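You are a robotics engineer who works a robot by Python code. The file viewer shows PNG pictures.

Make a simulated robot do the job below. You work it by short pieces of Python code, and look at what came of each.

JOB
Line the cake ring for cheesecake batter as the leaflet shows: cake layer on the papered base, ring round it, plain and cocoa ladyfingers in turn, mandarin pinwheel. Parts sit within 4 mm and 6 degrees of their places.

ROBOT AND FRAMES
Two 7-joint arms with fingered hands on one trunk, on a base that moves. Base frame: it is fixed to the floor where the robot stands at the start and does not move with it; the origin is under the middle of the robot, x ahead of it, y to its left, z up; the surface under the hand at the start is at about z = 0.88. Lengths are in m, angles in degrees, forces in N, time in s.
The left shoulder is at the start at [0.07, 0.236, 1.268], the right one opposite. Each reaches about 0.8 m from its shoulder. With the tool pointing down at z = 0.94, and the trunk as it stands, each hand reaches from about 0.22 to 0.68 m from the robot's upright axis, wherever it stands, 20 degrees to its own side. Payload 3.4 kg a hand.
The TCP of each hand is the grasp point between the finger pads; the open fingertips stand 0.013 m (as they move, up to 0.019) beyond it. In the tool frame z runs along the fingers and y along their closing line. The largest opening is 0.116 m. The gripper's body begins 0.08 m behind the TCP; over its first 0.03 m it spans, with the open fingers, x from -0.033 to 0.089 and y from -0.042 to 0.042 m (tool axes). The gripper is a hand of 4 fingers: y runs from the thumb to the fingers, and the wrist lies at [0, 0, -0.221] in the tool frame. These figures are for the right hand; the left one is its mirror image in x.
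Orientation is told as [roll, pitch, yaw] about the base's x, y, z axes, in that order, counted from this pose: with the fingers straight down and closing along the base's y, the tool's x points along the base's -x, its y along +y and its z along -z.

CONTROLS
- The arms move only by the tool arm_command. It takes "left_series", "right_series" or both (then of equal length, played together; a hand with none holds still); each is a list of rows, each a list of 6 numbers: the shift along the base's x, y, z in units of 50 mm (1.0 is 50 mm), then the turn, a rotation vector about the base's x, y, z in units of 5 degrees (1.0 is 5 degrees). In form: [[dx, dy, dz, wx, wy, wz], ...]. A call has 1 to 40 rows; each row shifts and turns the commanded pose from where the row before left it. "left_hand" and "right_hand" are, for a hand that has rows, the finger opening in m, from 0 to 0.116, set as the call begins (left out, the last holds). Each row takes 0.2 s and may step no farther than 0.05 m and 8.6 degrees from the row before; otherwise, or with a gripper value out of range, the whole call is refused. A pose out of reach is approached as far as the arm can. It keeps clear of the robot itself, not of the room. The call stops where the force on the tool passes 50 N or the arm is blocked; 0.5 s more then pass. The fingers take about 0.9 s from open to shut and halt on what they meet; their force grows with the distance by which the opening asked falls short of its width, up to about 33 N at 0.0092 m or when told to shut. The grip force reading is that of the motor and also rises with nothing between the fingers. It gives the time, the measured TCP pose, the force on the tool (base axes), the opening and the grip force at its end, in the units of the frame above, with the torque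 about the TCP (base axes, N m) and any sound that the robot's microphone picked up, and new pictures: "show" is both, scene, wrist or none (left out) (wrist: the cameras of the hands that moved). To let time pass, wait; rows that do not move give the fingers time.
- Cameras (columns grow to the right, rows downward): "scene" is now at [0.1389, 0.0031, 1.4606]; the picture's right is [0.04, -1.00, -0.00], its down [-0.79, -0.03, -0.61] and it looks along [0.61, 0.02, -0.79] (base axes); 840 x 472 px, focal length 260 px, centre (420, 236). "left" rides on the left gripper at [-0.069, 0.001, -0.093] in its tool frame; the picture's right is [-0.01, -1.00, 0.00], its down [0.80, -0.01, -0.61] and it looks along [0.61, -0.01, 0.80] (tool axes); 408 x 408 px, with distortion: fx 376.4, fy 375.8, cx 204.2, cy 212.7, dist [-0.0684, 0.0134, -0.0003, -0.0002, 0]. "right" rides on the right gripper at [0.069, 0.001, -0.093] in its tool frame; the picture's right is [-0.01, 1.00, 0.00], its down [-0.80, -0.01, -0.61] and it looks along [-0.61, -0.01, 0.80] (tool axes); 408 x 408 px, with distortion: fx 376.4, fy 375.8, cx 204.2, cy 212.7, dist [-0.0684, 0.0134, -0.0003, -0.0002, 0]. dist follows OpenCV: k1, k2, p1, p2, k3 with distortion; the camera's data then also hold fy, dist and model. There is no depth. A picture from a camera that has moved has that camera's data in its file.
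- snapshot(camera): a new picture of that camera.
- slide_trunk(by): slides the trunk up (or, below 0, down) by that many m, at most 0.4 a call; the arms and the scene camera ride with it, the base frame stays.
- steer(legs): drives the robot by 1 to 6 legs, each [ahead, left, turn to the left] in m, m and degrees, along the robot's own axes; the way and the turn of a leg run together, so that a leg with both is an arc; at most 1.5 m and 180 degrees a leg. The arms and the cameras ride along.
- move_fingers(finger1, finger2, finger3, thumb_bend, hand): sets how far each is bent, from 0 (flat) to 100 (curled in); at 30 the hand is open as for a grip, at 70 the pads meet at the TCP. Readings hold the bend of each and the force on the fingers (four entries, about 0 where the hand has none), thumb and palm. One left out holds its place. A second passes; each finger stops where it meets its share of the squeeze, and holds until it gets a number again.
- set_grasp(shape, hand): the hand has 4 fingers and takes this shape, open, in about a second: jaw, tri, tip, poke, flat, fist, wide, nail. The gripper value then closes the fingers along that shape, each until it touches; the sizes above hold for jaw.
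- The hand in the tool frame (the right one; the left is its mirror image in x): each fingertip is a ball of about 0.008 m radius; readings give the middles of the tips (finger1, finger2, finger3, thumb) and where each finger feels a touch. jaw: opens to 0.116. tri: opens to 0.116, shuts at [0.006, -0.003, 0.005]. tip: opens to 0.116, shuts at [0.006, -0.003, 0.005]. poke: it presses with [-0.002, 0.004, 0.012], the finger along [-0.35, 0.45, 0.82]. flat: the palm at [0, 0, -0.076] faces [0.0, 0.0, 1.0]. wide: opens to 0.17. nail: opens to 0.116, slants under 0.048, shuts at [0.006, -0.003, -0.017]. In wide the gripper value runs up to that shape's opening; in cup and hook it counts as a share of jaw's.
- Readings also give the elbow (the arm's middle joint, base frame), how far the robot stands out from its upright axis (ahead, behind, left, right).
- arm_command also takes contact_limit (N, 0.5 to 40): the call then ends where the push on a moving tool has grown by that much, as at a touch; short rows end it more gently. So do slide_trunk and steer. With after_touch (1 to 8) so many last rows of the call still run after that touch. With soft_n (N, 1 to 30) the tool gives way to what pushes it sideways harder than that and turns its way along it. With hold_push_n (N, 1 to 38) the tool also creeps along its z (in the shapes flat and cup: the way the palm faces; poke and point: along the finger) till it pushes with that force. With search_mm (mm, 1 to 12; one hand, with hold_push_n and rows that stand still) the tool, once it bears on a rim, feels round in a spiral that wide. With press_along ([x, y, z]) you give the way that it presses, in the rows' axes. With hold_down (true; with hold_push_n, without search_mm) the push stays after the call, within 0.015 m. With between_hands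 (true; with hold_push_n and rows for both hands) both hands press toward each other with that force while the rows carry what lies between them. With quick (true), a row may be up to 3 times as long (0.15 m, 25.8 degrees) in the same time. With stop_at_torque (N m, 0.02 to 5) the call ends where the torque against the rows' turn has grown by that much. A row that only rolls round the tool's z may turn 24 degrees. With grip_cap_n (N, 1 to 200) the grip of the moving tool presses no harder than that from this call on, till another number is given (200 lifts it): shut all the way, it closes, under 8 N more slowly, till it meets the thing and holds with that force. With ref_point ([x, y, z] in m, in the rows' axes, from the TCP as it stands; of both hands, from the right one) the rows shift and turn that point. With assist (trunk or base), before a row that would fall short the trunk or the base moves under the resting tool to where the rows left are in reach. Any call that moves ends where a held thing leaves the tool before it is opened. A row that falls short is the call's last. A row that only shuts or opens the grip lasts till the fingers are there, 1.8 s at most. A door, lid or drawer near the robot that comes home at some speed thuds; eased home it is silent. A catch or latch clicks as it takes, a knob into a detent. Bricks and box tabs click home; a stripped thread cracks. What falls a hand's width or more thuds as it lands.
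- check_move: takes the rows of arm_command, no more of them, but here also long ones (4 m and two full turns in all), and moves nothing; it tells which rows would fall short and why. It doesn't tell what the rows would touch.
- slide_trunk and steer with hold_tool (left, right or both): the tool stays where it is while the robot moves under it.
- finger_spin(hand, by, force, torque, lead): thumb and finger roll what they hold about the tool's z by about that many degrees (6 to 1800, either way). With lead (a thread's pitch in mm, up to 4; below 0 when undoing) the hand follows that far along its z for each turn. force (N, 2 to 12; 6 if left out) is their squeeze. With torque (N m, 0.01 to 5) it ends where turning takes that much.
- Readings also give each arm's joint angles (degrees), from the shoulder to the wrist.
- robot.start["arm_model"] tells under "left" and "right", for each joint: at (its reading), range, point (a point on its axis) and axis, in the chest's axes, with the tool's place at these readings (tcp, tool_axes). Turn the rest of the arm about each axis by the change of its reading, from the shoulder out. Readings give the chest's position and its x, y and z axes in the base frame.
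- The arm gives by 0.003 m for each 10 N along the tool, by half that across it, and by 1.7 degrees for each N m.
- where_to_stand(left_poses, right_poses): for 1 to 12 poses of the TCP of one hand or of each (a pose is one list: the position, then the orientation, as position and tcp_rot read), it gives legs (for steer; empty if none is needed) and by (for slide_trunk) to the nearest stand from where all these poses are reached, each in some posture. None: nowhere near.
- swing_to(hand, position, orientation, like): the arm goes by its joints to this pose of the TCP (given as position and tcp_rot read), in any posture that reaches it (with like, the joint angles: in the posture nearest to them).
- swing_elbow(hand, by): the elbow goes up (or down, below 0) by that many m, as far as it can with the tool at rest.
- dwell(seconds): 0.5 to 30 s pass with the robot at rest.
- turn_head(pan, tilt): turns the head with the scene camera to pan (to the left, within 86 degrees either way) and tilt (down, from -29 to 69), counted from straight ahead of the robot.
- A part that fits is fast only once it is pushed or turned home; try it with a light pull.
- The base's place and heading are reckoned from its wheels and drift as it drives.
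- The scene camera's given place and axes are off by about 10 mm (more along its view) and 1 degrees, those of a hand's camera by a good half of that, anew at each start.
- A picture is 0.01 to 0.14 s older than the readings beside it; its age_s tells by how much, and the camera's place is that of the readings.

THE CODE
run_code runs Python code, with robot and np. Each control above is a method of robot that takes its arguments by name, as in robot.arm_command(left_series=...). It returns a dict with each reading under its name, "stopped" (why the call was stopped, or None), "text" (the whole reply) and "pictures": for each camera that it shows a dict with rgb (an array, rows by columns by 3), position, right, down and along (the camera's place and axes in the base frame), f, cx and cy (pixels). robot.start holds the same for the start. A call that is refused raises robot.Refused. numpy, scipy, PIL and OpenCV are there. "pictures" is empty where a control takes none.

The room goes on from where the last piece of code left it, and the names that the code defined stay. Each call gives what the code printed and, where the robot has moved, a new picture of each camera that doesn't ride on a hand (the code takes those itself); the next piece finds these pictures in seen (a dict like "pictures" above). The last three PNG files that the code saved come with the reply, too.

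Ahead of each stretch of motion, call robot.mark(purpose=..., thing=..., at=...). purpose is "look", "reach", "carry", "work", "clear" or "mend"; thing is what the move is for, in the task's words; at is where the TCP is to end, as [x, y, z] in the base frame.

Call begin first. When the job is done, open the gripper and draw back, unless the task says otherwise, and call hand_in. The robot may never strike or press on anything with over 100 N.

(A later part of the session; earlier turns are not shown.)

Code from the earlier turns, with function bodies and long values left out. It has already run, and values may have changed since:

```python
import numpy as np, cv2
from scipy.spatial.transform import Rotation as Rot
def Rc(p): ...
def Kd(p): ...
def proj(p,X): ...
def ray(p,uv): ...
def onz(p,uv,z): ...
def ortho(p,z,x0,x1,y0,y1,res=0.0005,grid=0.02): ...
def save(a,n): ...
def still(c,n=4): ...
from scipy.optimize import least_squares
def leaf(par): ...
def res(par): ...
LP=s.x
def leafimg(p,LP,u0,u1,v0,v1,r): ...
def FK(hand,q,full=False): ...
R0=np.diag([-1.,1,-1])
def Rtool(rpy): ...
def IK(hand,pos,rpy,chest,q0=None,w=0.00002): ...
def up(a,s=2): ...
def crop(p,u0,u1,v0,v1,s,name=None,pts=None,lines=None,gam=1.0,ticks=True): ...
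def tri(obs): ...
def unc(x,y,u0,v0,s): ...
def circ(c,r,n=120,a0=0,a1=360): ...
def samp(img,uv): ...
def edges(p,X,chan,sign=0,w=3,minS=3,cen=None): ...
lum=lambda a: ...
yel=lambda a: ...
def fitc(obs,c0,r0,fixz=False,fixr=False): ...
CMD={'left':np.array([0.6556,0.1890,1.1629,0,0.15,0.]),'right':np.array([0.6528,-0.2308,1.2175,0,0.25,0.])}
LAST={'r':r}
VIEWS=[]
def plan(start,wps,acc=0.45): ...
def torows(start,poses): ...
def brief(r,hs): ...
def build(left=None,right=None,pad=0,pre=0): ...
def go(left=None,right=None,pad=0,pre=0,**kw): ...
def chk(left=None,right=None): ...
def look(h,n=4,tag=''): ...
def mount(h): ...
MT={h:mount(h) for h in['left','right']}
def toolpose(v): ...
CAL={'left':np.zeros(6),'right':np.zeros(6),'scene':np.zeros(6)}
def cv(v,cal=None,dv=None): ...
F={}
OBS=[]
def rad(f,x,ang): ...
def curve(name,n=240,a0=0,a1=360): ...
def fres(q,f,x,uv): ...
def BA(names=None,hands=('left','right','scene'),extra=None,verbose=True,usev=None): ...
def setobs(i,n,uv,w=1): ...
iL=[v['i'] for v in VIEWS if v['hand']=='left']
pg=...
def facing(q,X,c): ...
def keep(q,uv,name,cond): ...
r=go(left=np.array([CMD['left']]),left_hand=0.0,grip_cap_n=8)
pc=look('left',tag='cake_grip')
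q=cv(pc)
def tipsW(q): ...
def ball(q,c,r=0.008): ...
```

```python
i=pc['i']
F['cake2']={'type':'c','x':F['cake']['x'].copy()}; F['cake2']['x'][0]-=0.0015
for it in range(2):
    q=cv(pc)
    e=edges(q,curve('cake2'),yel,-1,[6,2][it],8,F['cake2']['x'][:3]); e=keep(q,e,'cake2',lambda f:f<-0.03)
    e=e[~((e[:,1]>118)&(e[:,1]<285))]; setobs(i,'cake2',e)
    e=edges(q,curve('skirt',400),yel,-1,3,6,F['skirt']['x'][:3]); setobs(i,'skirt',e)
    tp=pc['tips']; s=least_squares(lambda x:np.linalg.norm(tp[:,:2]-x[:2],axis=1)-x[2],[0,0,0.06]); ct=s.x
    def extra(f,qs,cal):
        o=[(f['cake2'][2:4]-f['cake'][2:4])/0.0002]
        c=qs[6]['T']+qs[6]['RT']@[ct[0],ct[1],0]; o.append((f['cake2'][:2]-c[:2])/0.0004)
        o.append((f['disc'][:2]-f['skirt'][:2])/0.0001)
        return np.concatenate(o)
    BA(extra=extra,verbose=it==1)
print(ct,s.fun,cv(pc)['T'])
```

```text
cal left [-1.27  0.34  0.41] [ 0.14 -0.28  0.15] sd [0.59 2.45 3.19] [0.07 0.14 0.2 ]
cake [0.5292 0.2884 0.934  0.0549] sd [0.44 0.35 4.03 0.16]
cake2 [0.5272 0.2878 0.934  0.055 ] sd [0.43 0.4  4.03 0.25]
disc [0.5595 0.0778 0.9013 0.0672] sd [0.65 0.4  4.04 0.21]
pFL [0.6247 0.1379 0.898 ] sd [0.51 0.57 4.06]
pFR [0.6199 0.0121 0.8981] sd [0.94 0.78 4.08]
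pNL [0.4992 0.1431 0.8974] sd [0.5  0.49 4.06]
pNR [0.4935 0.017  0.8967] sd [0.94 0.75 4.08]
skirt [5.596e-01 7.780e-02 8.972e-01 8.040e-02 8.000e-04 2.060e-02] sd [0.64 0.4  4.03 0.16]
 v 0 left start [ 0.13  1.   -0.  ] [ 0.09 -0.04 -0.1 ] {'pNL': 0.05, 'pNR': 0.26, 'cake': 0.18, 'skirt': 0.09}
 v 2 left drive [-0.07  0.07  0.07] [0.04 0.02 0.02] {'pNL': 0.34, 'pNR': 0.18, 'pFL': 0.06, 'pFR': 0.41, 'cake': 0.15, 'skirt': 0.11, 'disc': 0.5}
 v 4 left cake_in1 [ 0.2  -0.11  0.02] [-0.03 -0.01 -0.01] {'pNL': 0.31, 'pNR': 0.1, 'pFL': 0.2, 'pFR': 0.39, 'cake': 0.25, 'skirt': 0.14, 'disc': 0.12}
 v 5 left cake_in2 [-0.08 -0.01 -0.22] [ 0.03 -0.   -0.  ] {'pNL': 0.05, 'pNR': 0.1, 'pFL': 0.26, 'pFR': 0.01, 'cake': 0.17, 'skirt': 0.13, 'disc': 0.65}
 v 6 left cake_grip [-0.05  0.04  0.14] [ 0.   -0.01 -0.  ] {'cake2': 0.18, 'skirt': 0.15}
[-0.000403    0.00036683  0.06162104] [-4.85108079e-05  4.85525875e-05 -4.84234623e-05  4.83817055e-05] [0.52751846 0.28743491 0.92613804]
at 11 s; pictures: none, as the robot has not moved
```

```python
robot.mark(purpose="carry",thing="cake layer",at=[0.560,0.0774,0.934])
c=CMD['left'].copy()
r=go(left=[([c[0],c[1],0.966,0,0,90],0.025,0.025),([0.5605,0.0776,0.966,0,0,90],0.04,0.02),([0.5605,0.0776,0.942,0,0,90],0.015)])
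pd=look('left',tag='cake_over'); q=cv(pd); print(q['T'],pd['tips'],r['left_touch'])
X=(curve('cake2')-cv(pc)['T'])@cv(pc)['RT']@q['RT'].T+q['T']
crop(q,0,408,0,408,2.5,'a.png',lines=[proj(q,X),proj(q,curve('skirt'))])
```

```text
rows 9 t 13.2 stopped None
  left [0.5602, 0.0765, 0.9416] [0.1, -0.1, 89.8] cmd [0.5605, 0.0776, 0.942, 0.0, 0.0, 90.0] F [0.0, 0.6, -0.4] gap 0.1022 grip 7.9 q [77.6, 31.5, -94.1, 103.1, -102.9, 82.3, 72.7]
   ["left joints allow a turn about the tool's z of: [240.0, -100.0]"]
[0.56016809 0.07570755 0.94214794] [[-0.0192  0.059   0.0052]
 [ 0.0184  0.0591  0.0048]
 [ 0.0186 -0.0582  0.0048]
 [-0.0191 -0.0584  0.0053]] [[-0.0168, 0.0527, -0.0019], [0.0174, 0.053, -0.0021], [0.0163, -0.0523, -0.0008], [-0.0163, -0.0522, -0.001]]
at 13 s; pictures: scene, a.png
```

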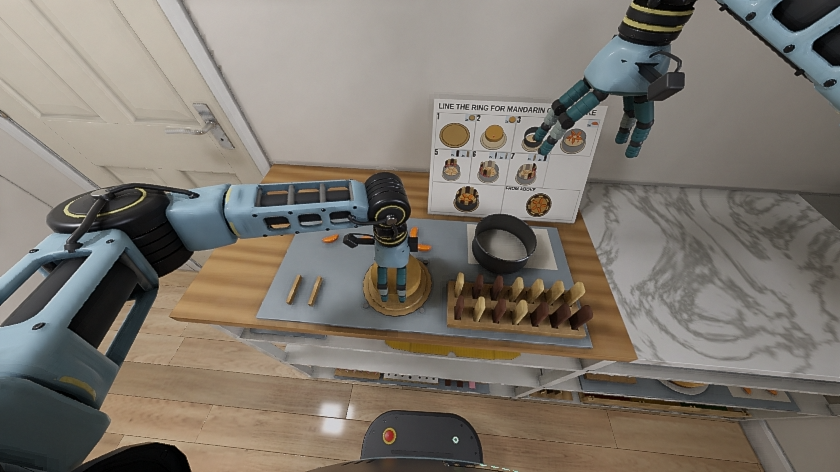

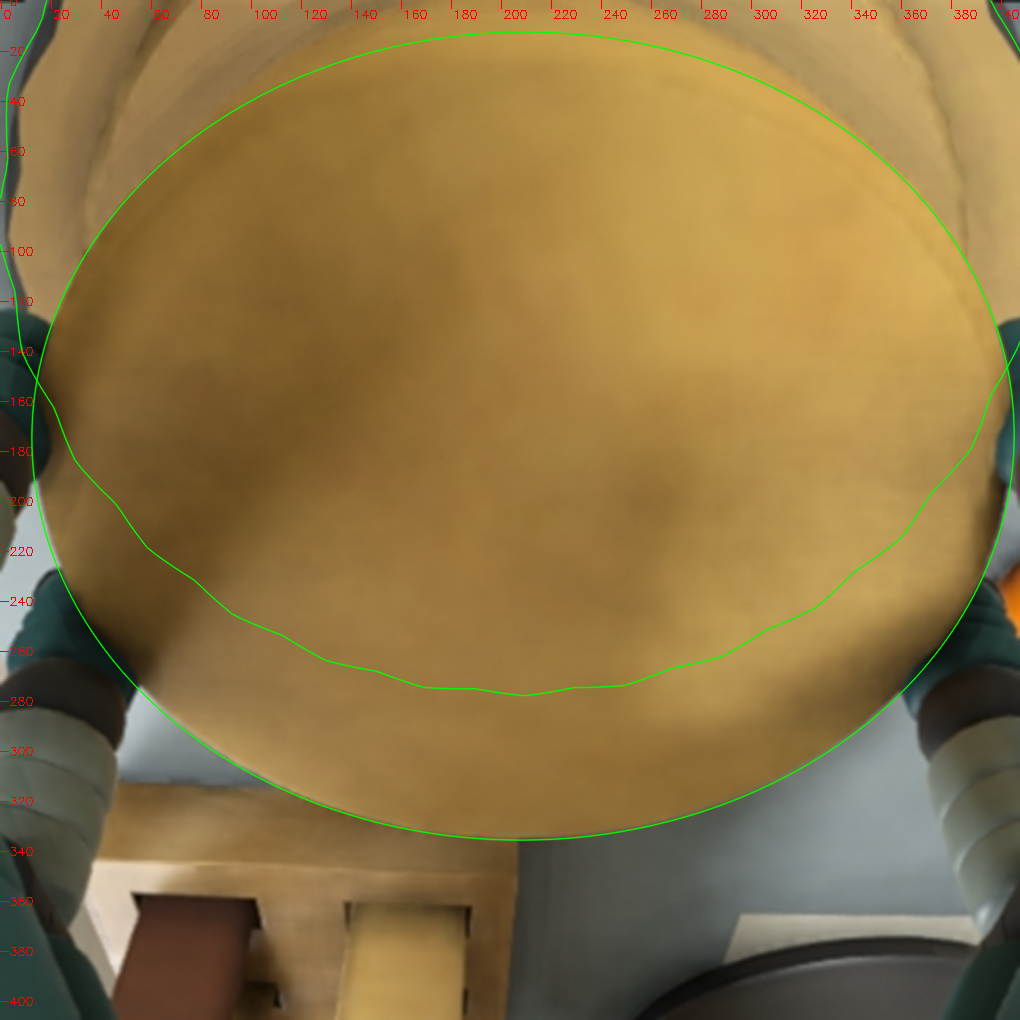

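```python
q=cv(VIEWS[2])
uv=np.array([unc(x,y,40,95,7) for x,y in [(220,190),(330,122),(470,102),(620,138),(750,228),(840,345),(873,470)]])
for z in [0.90,0.905,0.91,0.915]: print(z,np.round(np.linalg.norm(onz(q,uv,z)[:,:2]-F['cake']['x'][:2],axis=1),4))
q=cv(pd)
a=crop(q,0,70,0,140,7,None,lines=[proj(q,curve('skirt',500)),proj(q,curve('disc'))])
b=crop(q,338,408,0,140,7,None,lines=[proj(q,curve('skirt',500)),proj(q,curve('disc'))])
save(np.hstack([a,b]),'a.png')
print(pd['tcp'],pd['position']-Rc(pd)@MT['left'][1].T@MT['left'][0],pd['rpy'],Rot.from_matrix(Rc(pd)@MT['left'][1].T@R0).as_euler('xyz',degrees=True))
```

```text
0.9 [0.0542 0.0528 0.0517 0.0509 0.0504 0.0523 0.0547]
0.905 [0.0545 0.0541 0.0538 0.0533 0.0525 0.0536 0.055 ]
0.91 [0.0549 0.0555 0.0559 0.0556 0.0547 0.055  0.0554]
0.915 [0.0555 0.0571 0.058  0.0579 0.0568 0.0566 0.056 ]
[0.5602 0.0765 0.9416] [0.56013617 0.07491511 0.94269588] [ 0.1 -0.1 89.8] [ 1.44749855e-01 -7.83260952e-02  8.98833018e+01]
at 13 s; pictures: a.png
```

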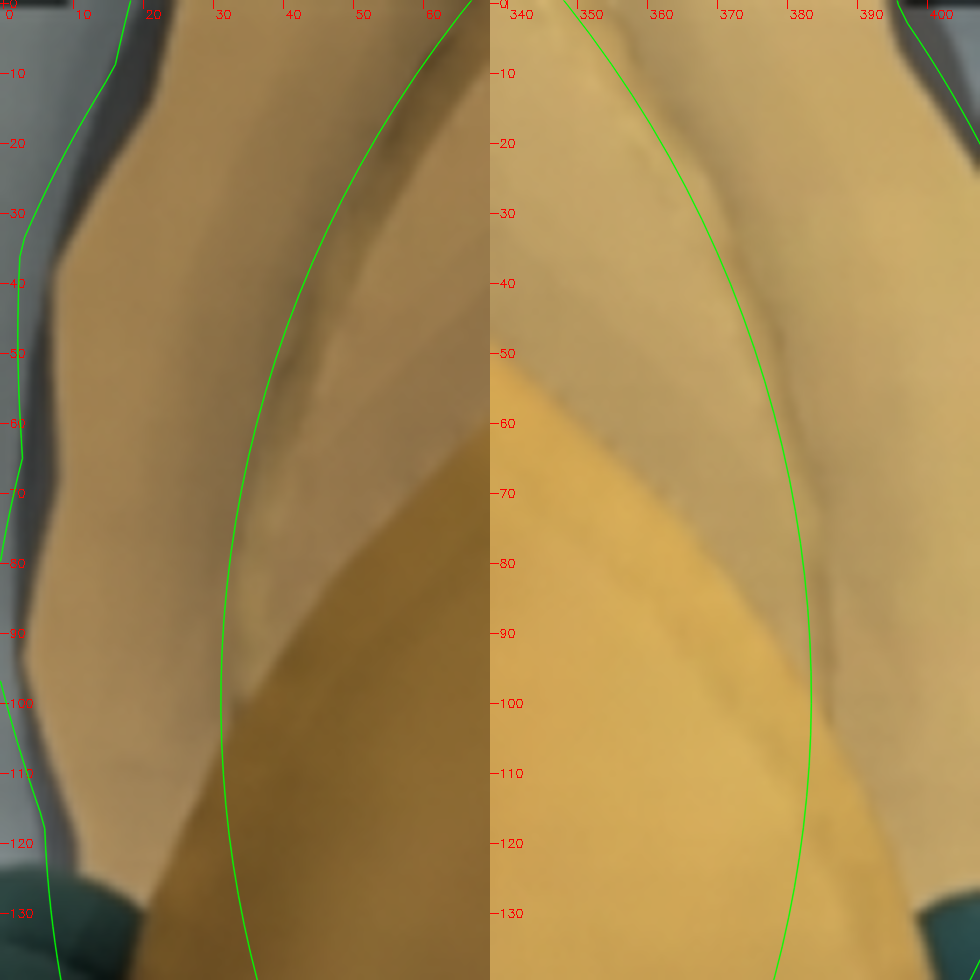

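```python
def relfit(v,items,iters=(7,3,2),free=(0,1,2),show=None):
    """shift of the view that lays the known features on the picture's edges. items: (name,chan,sign,minS,mask)"""
    v['dv']=np.zeros(6)
    for w in iters:
        q=cv(v); E=[]
        for n,ch,sg,ms,mask in items:
            e=edges(q,curve(n,500),ch,sg,w,ms,F[n]['x'][:3])
            if mask is not None and len(e): e=e[mask(q,e)]
            E.append(e)
        def f(x):
            dv=np.zeros(6); dv[list(free)]=x; q=cv(v,dv=dv)
            return np.r_[np.concatenate([fres(q,F[it[0]],F[it[0]]['x'],e) for it,e in zip(items,E) if len(e)]),x/0.002]
        s=least_squares(f,v['dv'][list(free)],x_scale=0.001,loss='soft_l1',f_scale=0.4); v['dv'][list(free)]=s.x
    print('dv',np.round(v['dv'][:3]*1000,2),'n',[len(e) for e in E],'med',np.round(np.median(np.abs(s.fun)),2))
    return E
E=relfit(pd,[('skirt',yel,-1,6,lambda q,e:e[:,1]<120)])
q=cv(pd); print(q['T'])
a=crop(q,0,70,0,140,7,None,lines=[proj(q,curve('skirt',500)),proj(q,curve('disc'))])
b=crop(q,338,408,0,140,7,None,lines=[proj(q,curve('skirt',500)),proj(q,curve('disc'))])
save(np.hstack([a,b]),'a.png')
for v in VIEWS:
    if v['hand']=='left':
        pos,R_=FK('left',v['q']); print(v['tag'],np.round((v['position']-Rc(v)@MT['left'][1].T@MT['left'][0]-v['tcp'])*1000,1),np.round(v['tcp']-pos,4))
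```

```text
dv [-0.85  1.64  1.17] n [50] med 0.21
[0.55931616 0.07734893 0.94332003]
start [-0.4 -0.1 -0.4] [ 0.0079 -0.0016  1.2646]
drive [-0.1 -0.  -0.9] [ 1.3870e-01 -7.0000e-04  1.2637e+00]
cake_in1 [0.7 0.8 0.5] [ 1.3590e-01 -7.0000e-04  1.2674e+00]
cake_in2 [-0.1 -0.5  0.8] [1.3630e-01 3.0000e-04 1.2676e+00]
cake_grip [ 0.1 -0.8  0.2] [ 1.3570e-01 -3.0000e-04  1.2628e+00]
cake_over [-0.1 -1.6  1.1] [ 1.3600e-01 -4.0000e-04  1.2643e+00]
at 13 s; pictures: a.png
```

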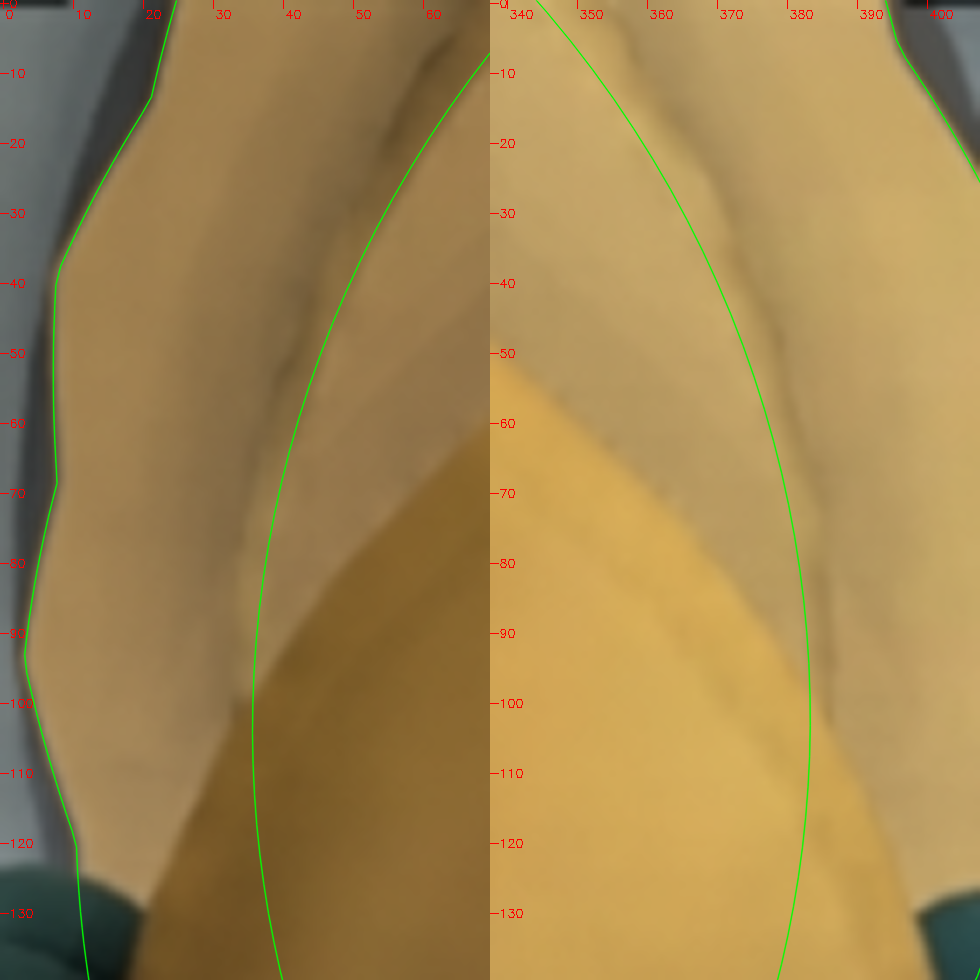

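```python
c=CMD['left'].copy()
zs=[0.937,0.932,0.927,0.923,0.920,0.918,0.9165,0.915,0.9135]
ps=np.array([[c[0]+0.0005*min(1,(k+1)/3),c[1]+0.0001,z,0,0,90] for k,z in enumerate(zs)])
r=go(left=ps,contact_limit=3)
pe=look('left',tag='cake_down')
E=relfit(pe,[('skirt',yel,-1,6,lambda q,e:e[:,1]<120)])
q=cv(pe); print(q['T'],pe['tips'])
X=(curve('cake2')-cv(pc)['T'])@cv(pc)['RT']@q['RT'].T+q['T']
crop(q,0,408,0,408,2.5,'a.png',lines=[proj(q,X),proj(q,curve('skirt')),proj(q,curve('disc'))])
```

```text
rows 9 t 15.4 stopped stopped in row 8 (left hand): the force on the tool changed by as much as was asked; the commanded pose now lies on the row's line, as far along as the tool got
  left [0.5614, 0.0766, 0.9191] [0.1, 0.0, 89.8] cmd [0.5614, 0.0766, 0.9191, 0.1, 0.0, 89.8] F [0.2, -0.1, 0.0] gap 0.1022 grip 7.9 q [75.3, 31.0, -95.5, 101.3, -105.2, 79.8, 72.2]
   ["left joints allow a turn about the tool's z of: [240.0, -100.0]", "stopped in row 8 (left hand): the force on the tool changed by as much as was asked; the commanded pose now lies on the row's line, as far along as the tool got"]
Traceback (most recent call last):
  File "code19", line 7, in <module>
    E=relfit(pe,[('skirt',yel,-1,6,lambda q,e:e[:,1]<120)])
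  File "code18", line 14, in relfit
    s=least_squares(f,v['dv'][list(free)],x_scale=0.001,loss='soft_l1',f_scale=0.4); v['dv'][list(free)]=s.x
  File "code18", line 13, in f
    return np.r_[np.concatenate([fres(q,F[it[0]],F[it[0]]['x'],e) for it,e in zip(items,E) if len(e)]),x/0.002]
                 ~~~~~~~~~~~~~~^^^^^^^^^^^^^^^^^^^^^^^^^^^^^^^^^^^^^^^^^^^^^^^^^^^^^^^^^^^^^^^^^^^^^^^
ValueError: need at least one array to concatenate
at 15 s; pictures: scene
```

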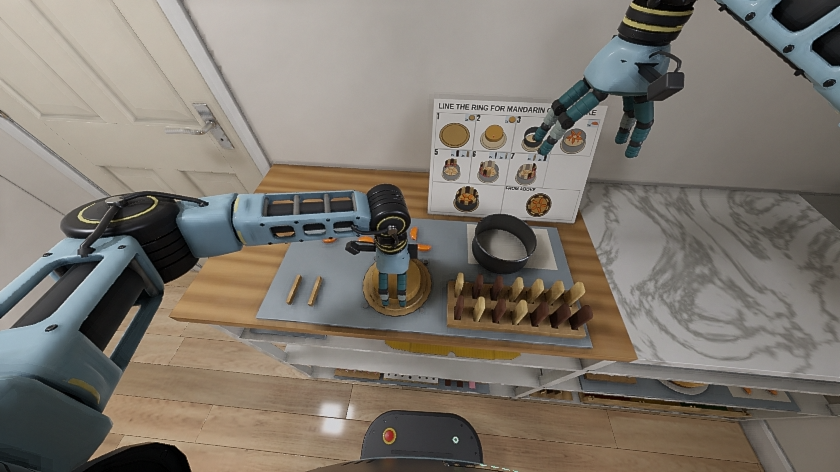

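```python
pe['dv']=np.zeros(6); q=cv(pe); print(q['T'],pe['tips'],pe['position']-Rc(pe)@MT['left'][1].T@MT['left'][0])
X=(curve('cake2')-cv(pc)['T'])@cv(pc)['RT']@q['RT'].T+q['T']
crop(q,0,408,0,408,2.5,'a.png',lines=[proj(q,X),proj(q,curve('skirt')),proj(q,curve('disc'))])
# ring, first estimate from the right camera and the scene
save(ortho(cv(VIEWS[1]),0.894,0.56,0.80,-0.32,-0.06,0.0003,0.02),'b.png')
```

```text
[0.56110075 0.07681066 0.91905703] [[-0.0192  0.059   0.0052]
 [ 0.0184  0.0591  0.0048]
 [ 0.0186 -0.0582  0.0048]
 [-0.0191 -0.0584  0.0053]] [0.56080151 0.07702131 0.91901407]
at 15 s; pictures: a.png, b.png
```

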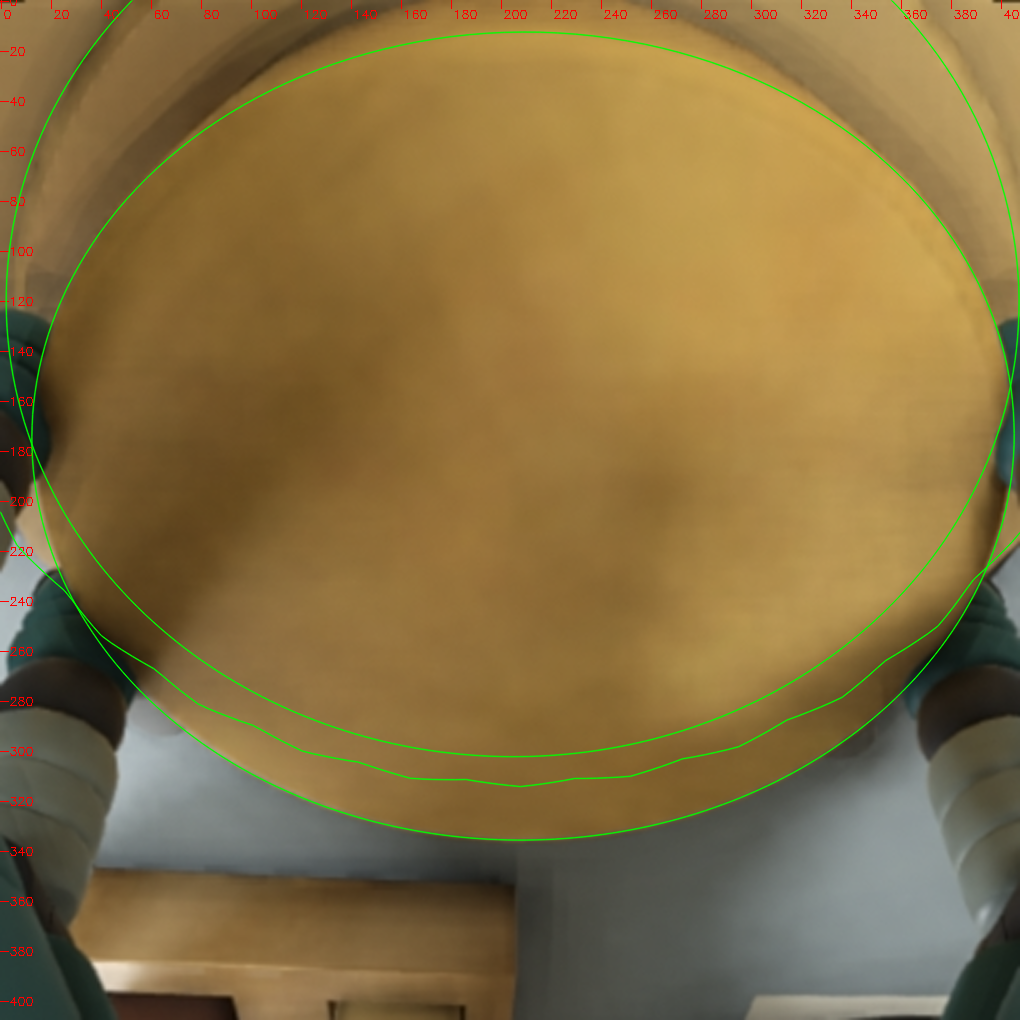

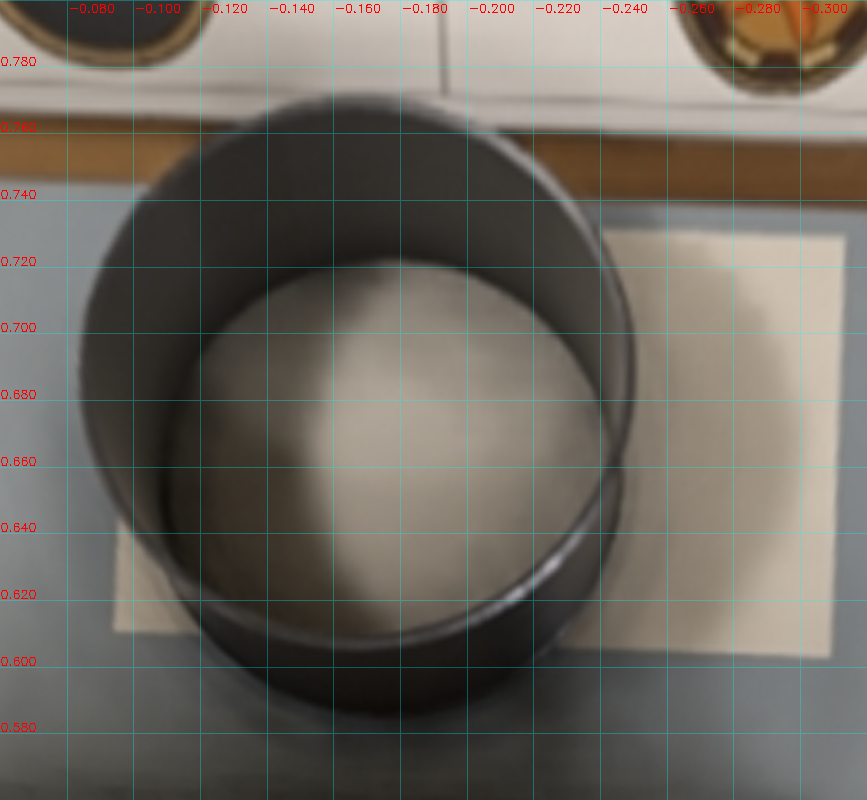

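```python
CMD['left']=np.array([0.5610,0.0777,0.9185,0,0,90.])
robot.mark(purpose="reach",thing="cake ring",at=[0.657,-0.177,0.95])
r=robot.set_grasp(shape='wide',hand='right'); LAST['r']=r
CMD['right']=np.array([0.6520,-0.2300,1.2180,-0.1,0.25,-0.1])
robot.mark(purpose="clear",thing="cake layer",at=[0.675,0.255,1.06])
c=CMD['left']
go(left=[([c[0],c[1],0.975,0,0,90],0.025,0.02),([0.675,0.255,1.06,0,0,70],0.04)],right=[([0.655,-0.205,1.055,0,0,0],0.03)],pre=2,left_hand=0.125,right_hand=0.17)
pf=look('left',tag='wait'); pg1=look('right',6,tag='ring_in')
q=cv(pf); crop(q,0,408,0,408,2.5,'a.png',lines=[proj(q,curve('skirt'))]); save(up(pg1['rgb'],2.5),'b.png')
```

```text
rows 12 t 20.7 stopped None
  left [0.676, 0.2562, 1.0607] [0.1, 0.0, 70.2] cmd [0.675, 0.255, 1.06, 0.0, 0.0, 70.0] F [0.2, -0.3, 0.1] gap 0.1225 grip 0.1 q [88.3, 46.1, -85.2, 82.6, -91.7, 93.4, 16.6]
  right [0.6526, -0.207, 1.0549] [-0.1, 0.2, -0.1] cmd [0.655, -0.205, 1.055, 0.0, 0.0, 0.0] F [-0.1, -0.7, 0.3] gap 0.1675 grip 0.1 q [90.8, 43.6, -89.6, 89.6, -89.5, 90.9, 136.0]
   ["left joints allow a turn about the tool's z of: [180.0, -150.0]", "right joints allow a turn about the tool's z of: [30.0, -300.0]"]
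at 21 s; pictures: scene, a.png, b.png
```

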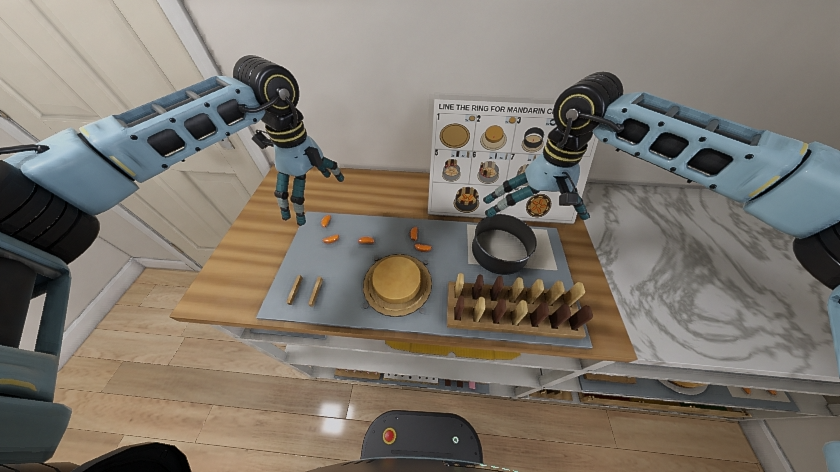

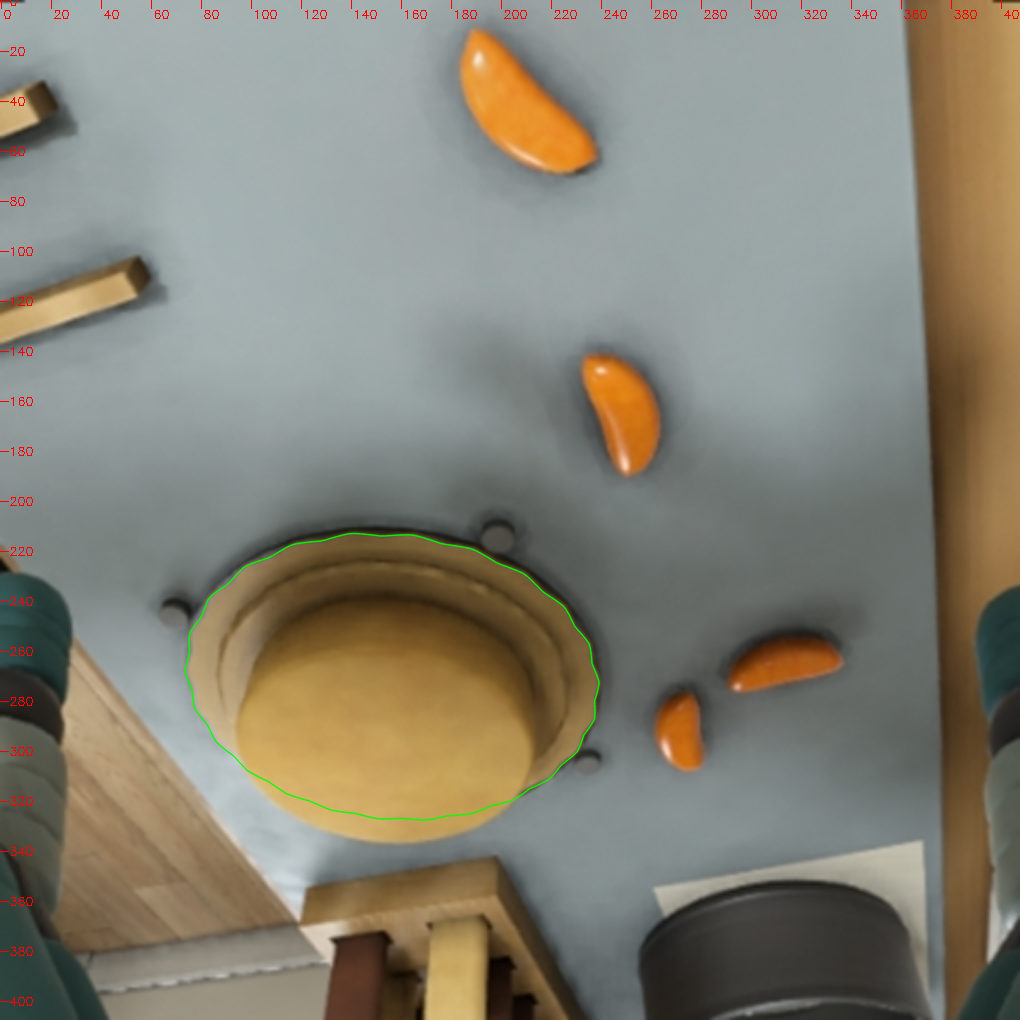

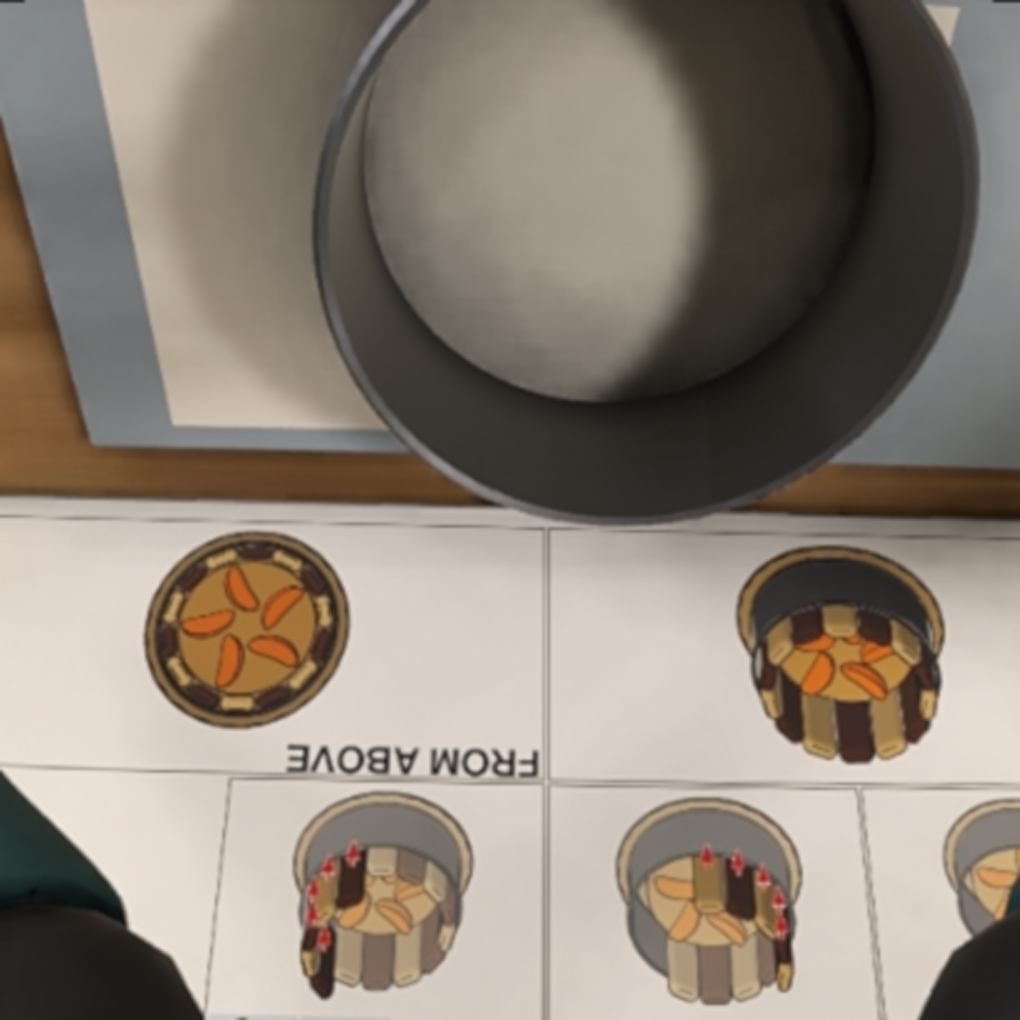

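```python
q=cv(pg1)
pts=np.array([unc(x,y,0,0,2.5) for x,y in [(546.5,529),(546,782),(231,779),(860,789)]])
def res2(x):
    par=np.r_[x,LP[5:]]; o,ex,ey=leaf(par); W,h1,h2=LP[5:]
    X=np.array([o+a*ex+b*ey for a,b in [(0,0),(0,h1),(W/2,h1),(-W/2,h1)]])
    out=[(proj(q,X)-pts).ravel()]
    # points on the bottom line and on the middle line
    for (x_,y_),b in [((10,517),0),((1010,540),0),((10,767),h1),((1010,793),h1)]:
        v=ray(q,unc(x_,y_,0,0,2.5))[0]; nrm=np.cross(ex,ey); t=(o-q['position'])@nrm/(v@nrm); out.append([((q['position']+t*v-o)@ey-b)*1000])
    out.append([(x[1]-LP[1])*50])
    return np.concatenate(out)
s=least_squares(res2,LP[:5],x_scale=0.001); print(s.x,np.round(s.fun,1)); LP2=np.r_[s.x,LP[5:]]
top=leafimg(q,LP2,0.059,0.139,-0.002,0.078,0.00008); save(top,'a.png')
save(leafimg(q,LP2,-0.15,0.10,0.0,0.15,0.00017),'b.png')
# cake on base
i=pf['i']; F['cake3']={'type':'c','x':np.array([0.5596,0.0778,0.9265,0.055])}
for it in range(2):
    q=cv(pf)
    e=edges(q,curve('skirt',400),yel,-1,3,6,F['skirt']['x'][:3]); setobs(i,'skirt',e[e[:,1]<300])
    e=edges(q,curve('cake3'),yel,-1,3,8,F['cake3']['x'][:3]); setobs(i,'cake3',e[e[:,1]>318])
    def extra(f,qs,cal):
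        o=[(f['cake2'][2:4]-f['cake'][2:4])/0.0002,[(f['cake3'][3]-f['cake'][3])/0.0001,(f['cake3'][2]-f['cake'][2]+0.0075)/0.0005]]
        c=qs[6]['T']+qs[6]['RT']@[ct[0],ct[1],0]; o.append((f['cake2'][:2]-c[:2])/0.0004)
        o.append((f['disc'][:2]-f['skirt'][:2])/0.0001)
        return np.concatenate(o)
    BA(extra=extra,verbose=it==1)
q=cv(pf); x=F['cake3']['x']
crop(q,60,250,195,350,6,'c.png',lines=[proj(q,curve(k,500)) for k in['skirt','disc','cake3']]+[proj(q,circ([x[0],x[1],F['disc']['x'][2]+0.0005],0.055))])
```

```text
[-0.04081505  0.5434832   0.77696392 -0.19506229  0.89080968] [ 0.5  0.1  0.5  1.1 -0.5 -0.7 -0.5 -0.2  0.4 -0.3 -0.8  1.2 -0. ]
cal left [-1.24  0.16  0.44] [ 0.16 -0.29  0.1 ] sd [0.47 2.45 3.19] [0.07 0.11 0.15]
cake [0.5292 0.2885 0.9336 0.055 ] sd [0.37 0.33 4.02 0.15]
cake2 [0.5272 0.288  0.9336 0.055 ] sd [0.38 0.39 4.02 0.24]
cake3 [0.5588 0.0768 0.926  0.055 ] sd [0.76 0.93 4.05 0.18]
disc [0.5597 0.0778 0.9008 0.0673] sd [0.53 0.38 4.03 0.21]
pFL [0.6249 0.1379 0.8975] sd [0.46 0.5  4.05]
pFR [0.6202 0.0121 0.8976] sd [0.76 0.72 4.07]
pNL [0.4993 0.1431 0.897 ] sd [0.46 0.48 4.05]
pNR [0.4937 0.0169 0.8962] sd [0.76 0.74 4.07]
skirt [5.598e-01 7.780e-02 8.967e-01 8.040e-02 8.000e-04 2.190e-02] sd [0.52 0.37 4.02 0.15]
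 v 0 left start [ 0.11  0.86 -0.03] [ 0.09 -0.03 -0.08] {'pNL': 0.07, 'pNR': 0.29, 'cake': 0.18, 'skirt': 0.09}
 v 2 left drive [-0.04  0.05  0.05] [0.03 0.01 0.02] {'pNL': 0.33, 'pNR': 0.19, 'pFL': 0.07, 'pFR': 0.42, 'cake': 0.15, 'skirt': 0.12, 'disc': 0.5}
 v 4 left cake_in1 [ 0.29 -0.15 -0.04] [-0.04 -0.02 -0.01] {'pNL': 0.32, 'pNR': 0.11, 'pFL': 0.2, 'pFR': 0.39, 'cake': 0.25, 'skirt': 0.13, 'disc': 0.12}
 v 5 left cake_in2 [-0.02 -0.03 -0.3 ] [ 0.04 -0.01  0.01] {'pNL': 0.05, 'pNR': 0.12, 'pFL': 0.27, 'pFR': 0.01, 'cake': 0.17, 'skirt': 0.13, 'disc': 0.65}
 v 6 left cake_grip [-0.03  0.09  0.02] [ 0.01 -0.01 -0.  ] {'cake2': 0.18, 'skirt': 0.14}
 v 9 left wait [-0.2   0.02  0.28] [-0.01  0.03 -0.02] {'skirt': 0.16, 'cake3': 0.14}
at 21 s; pictures: a.png, b.png, c.png
```

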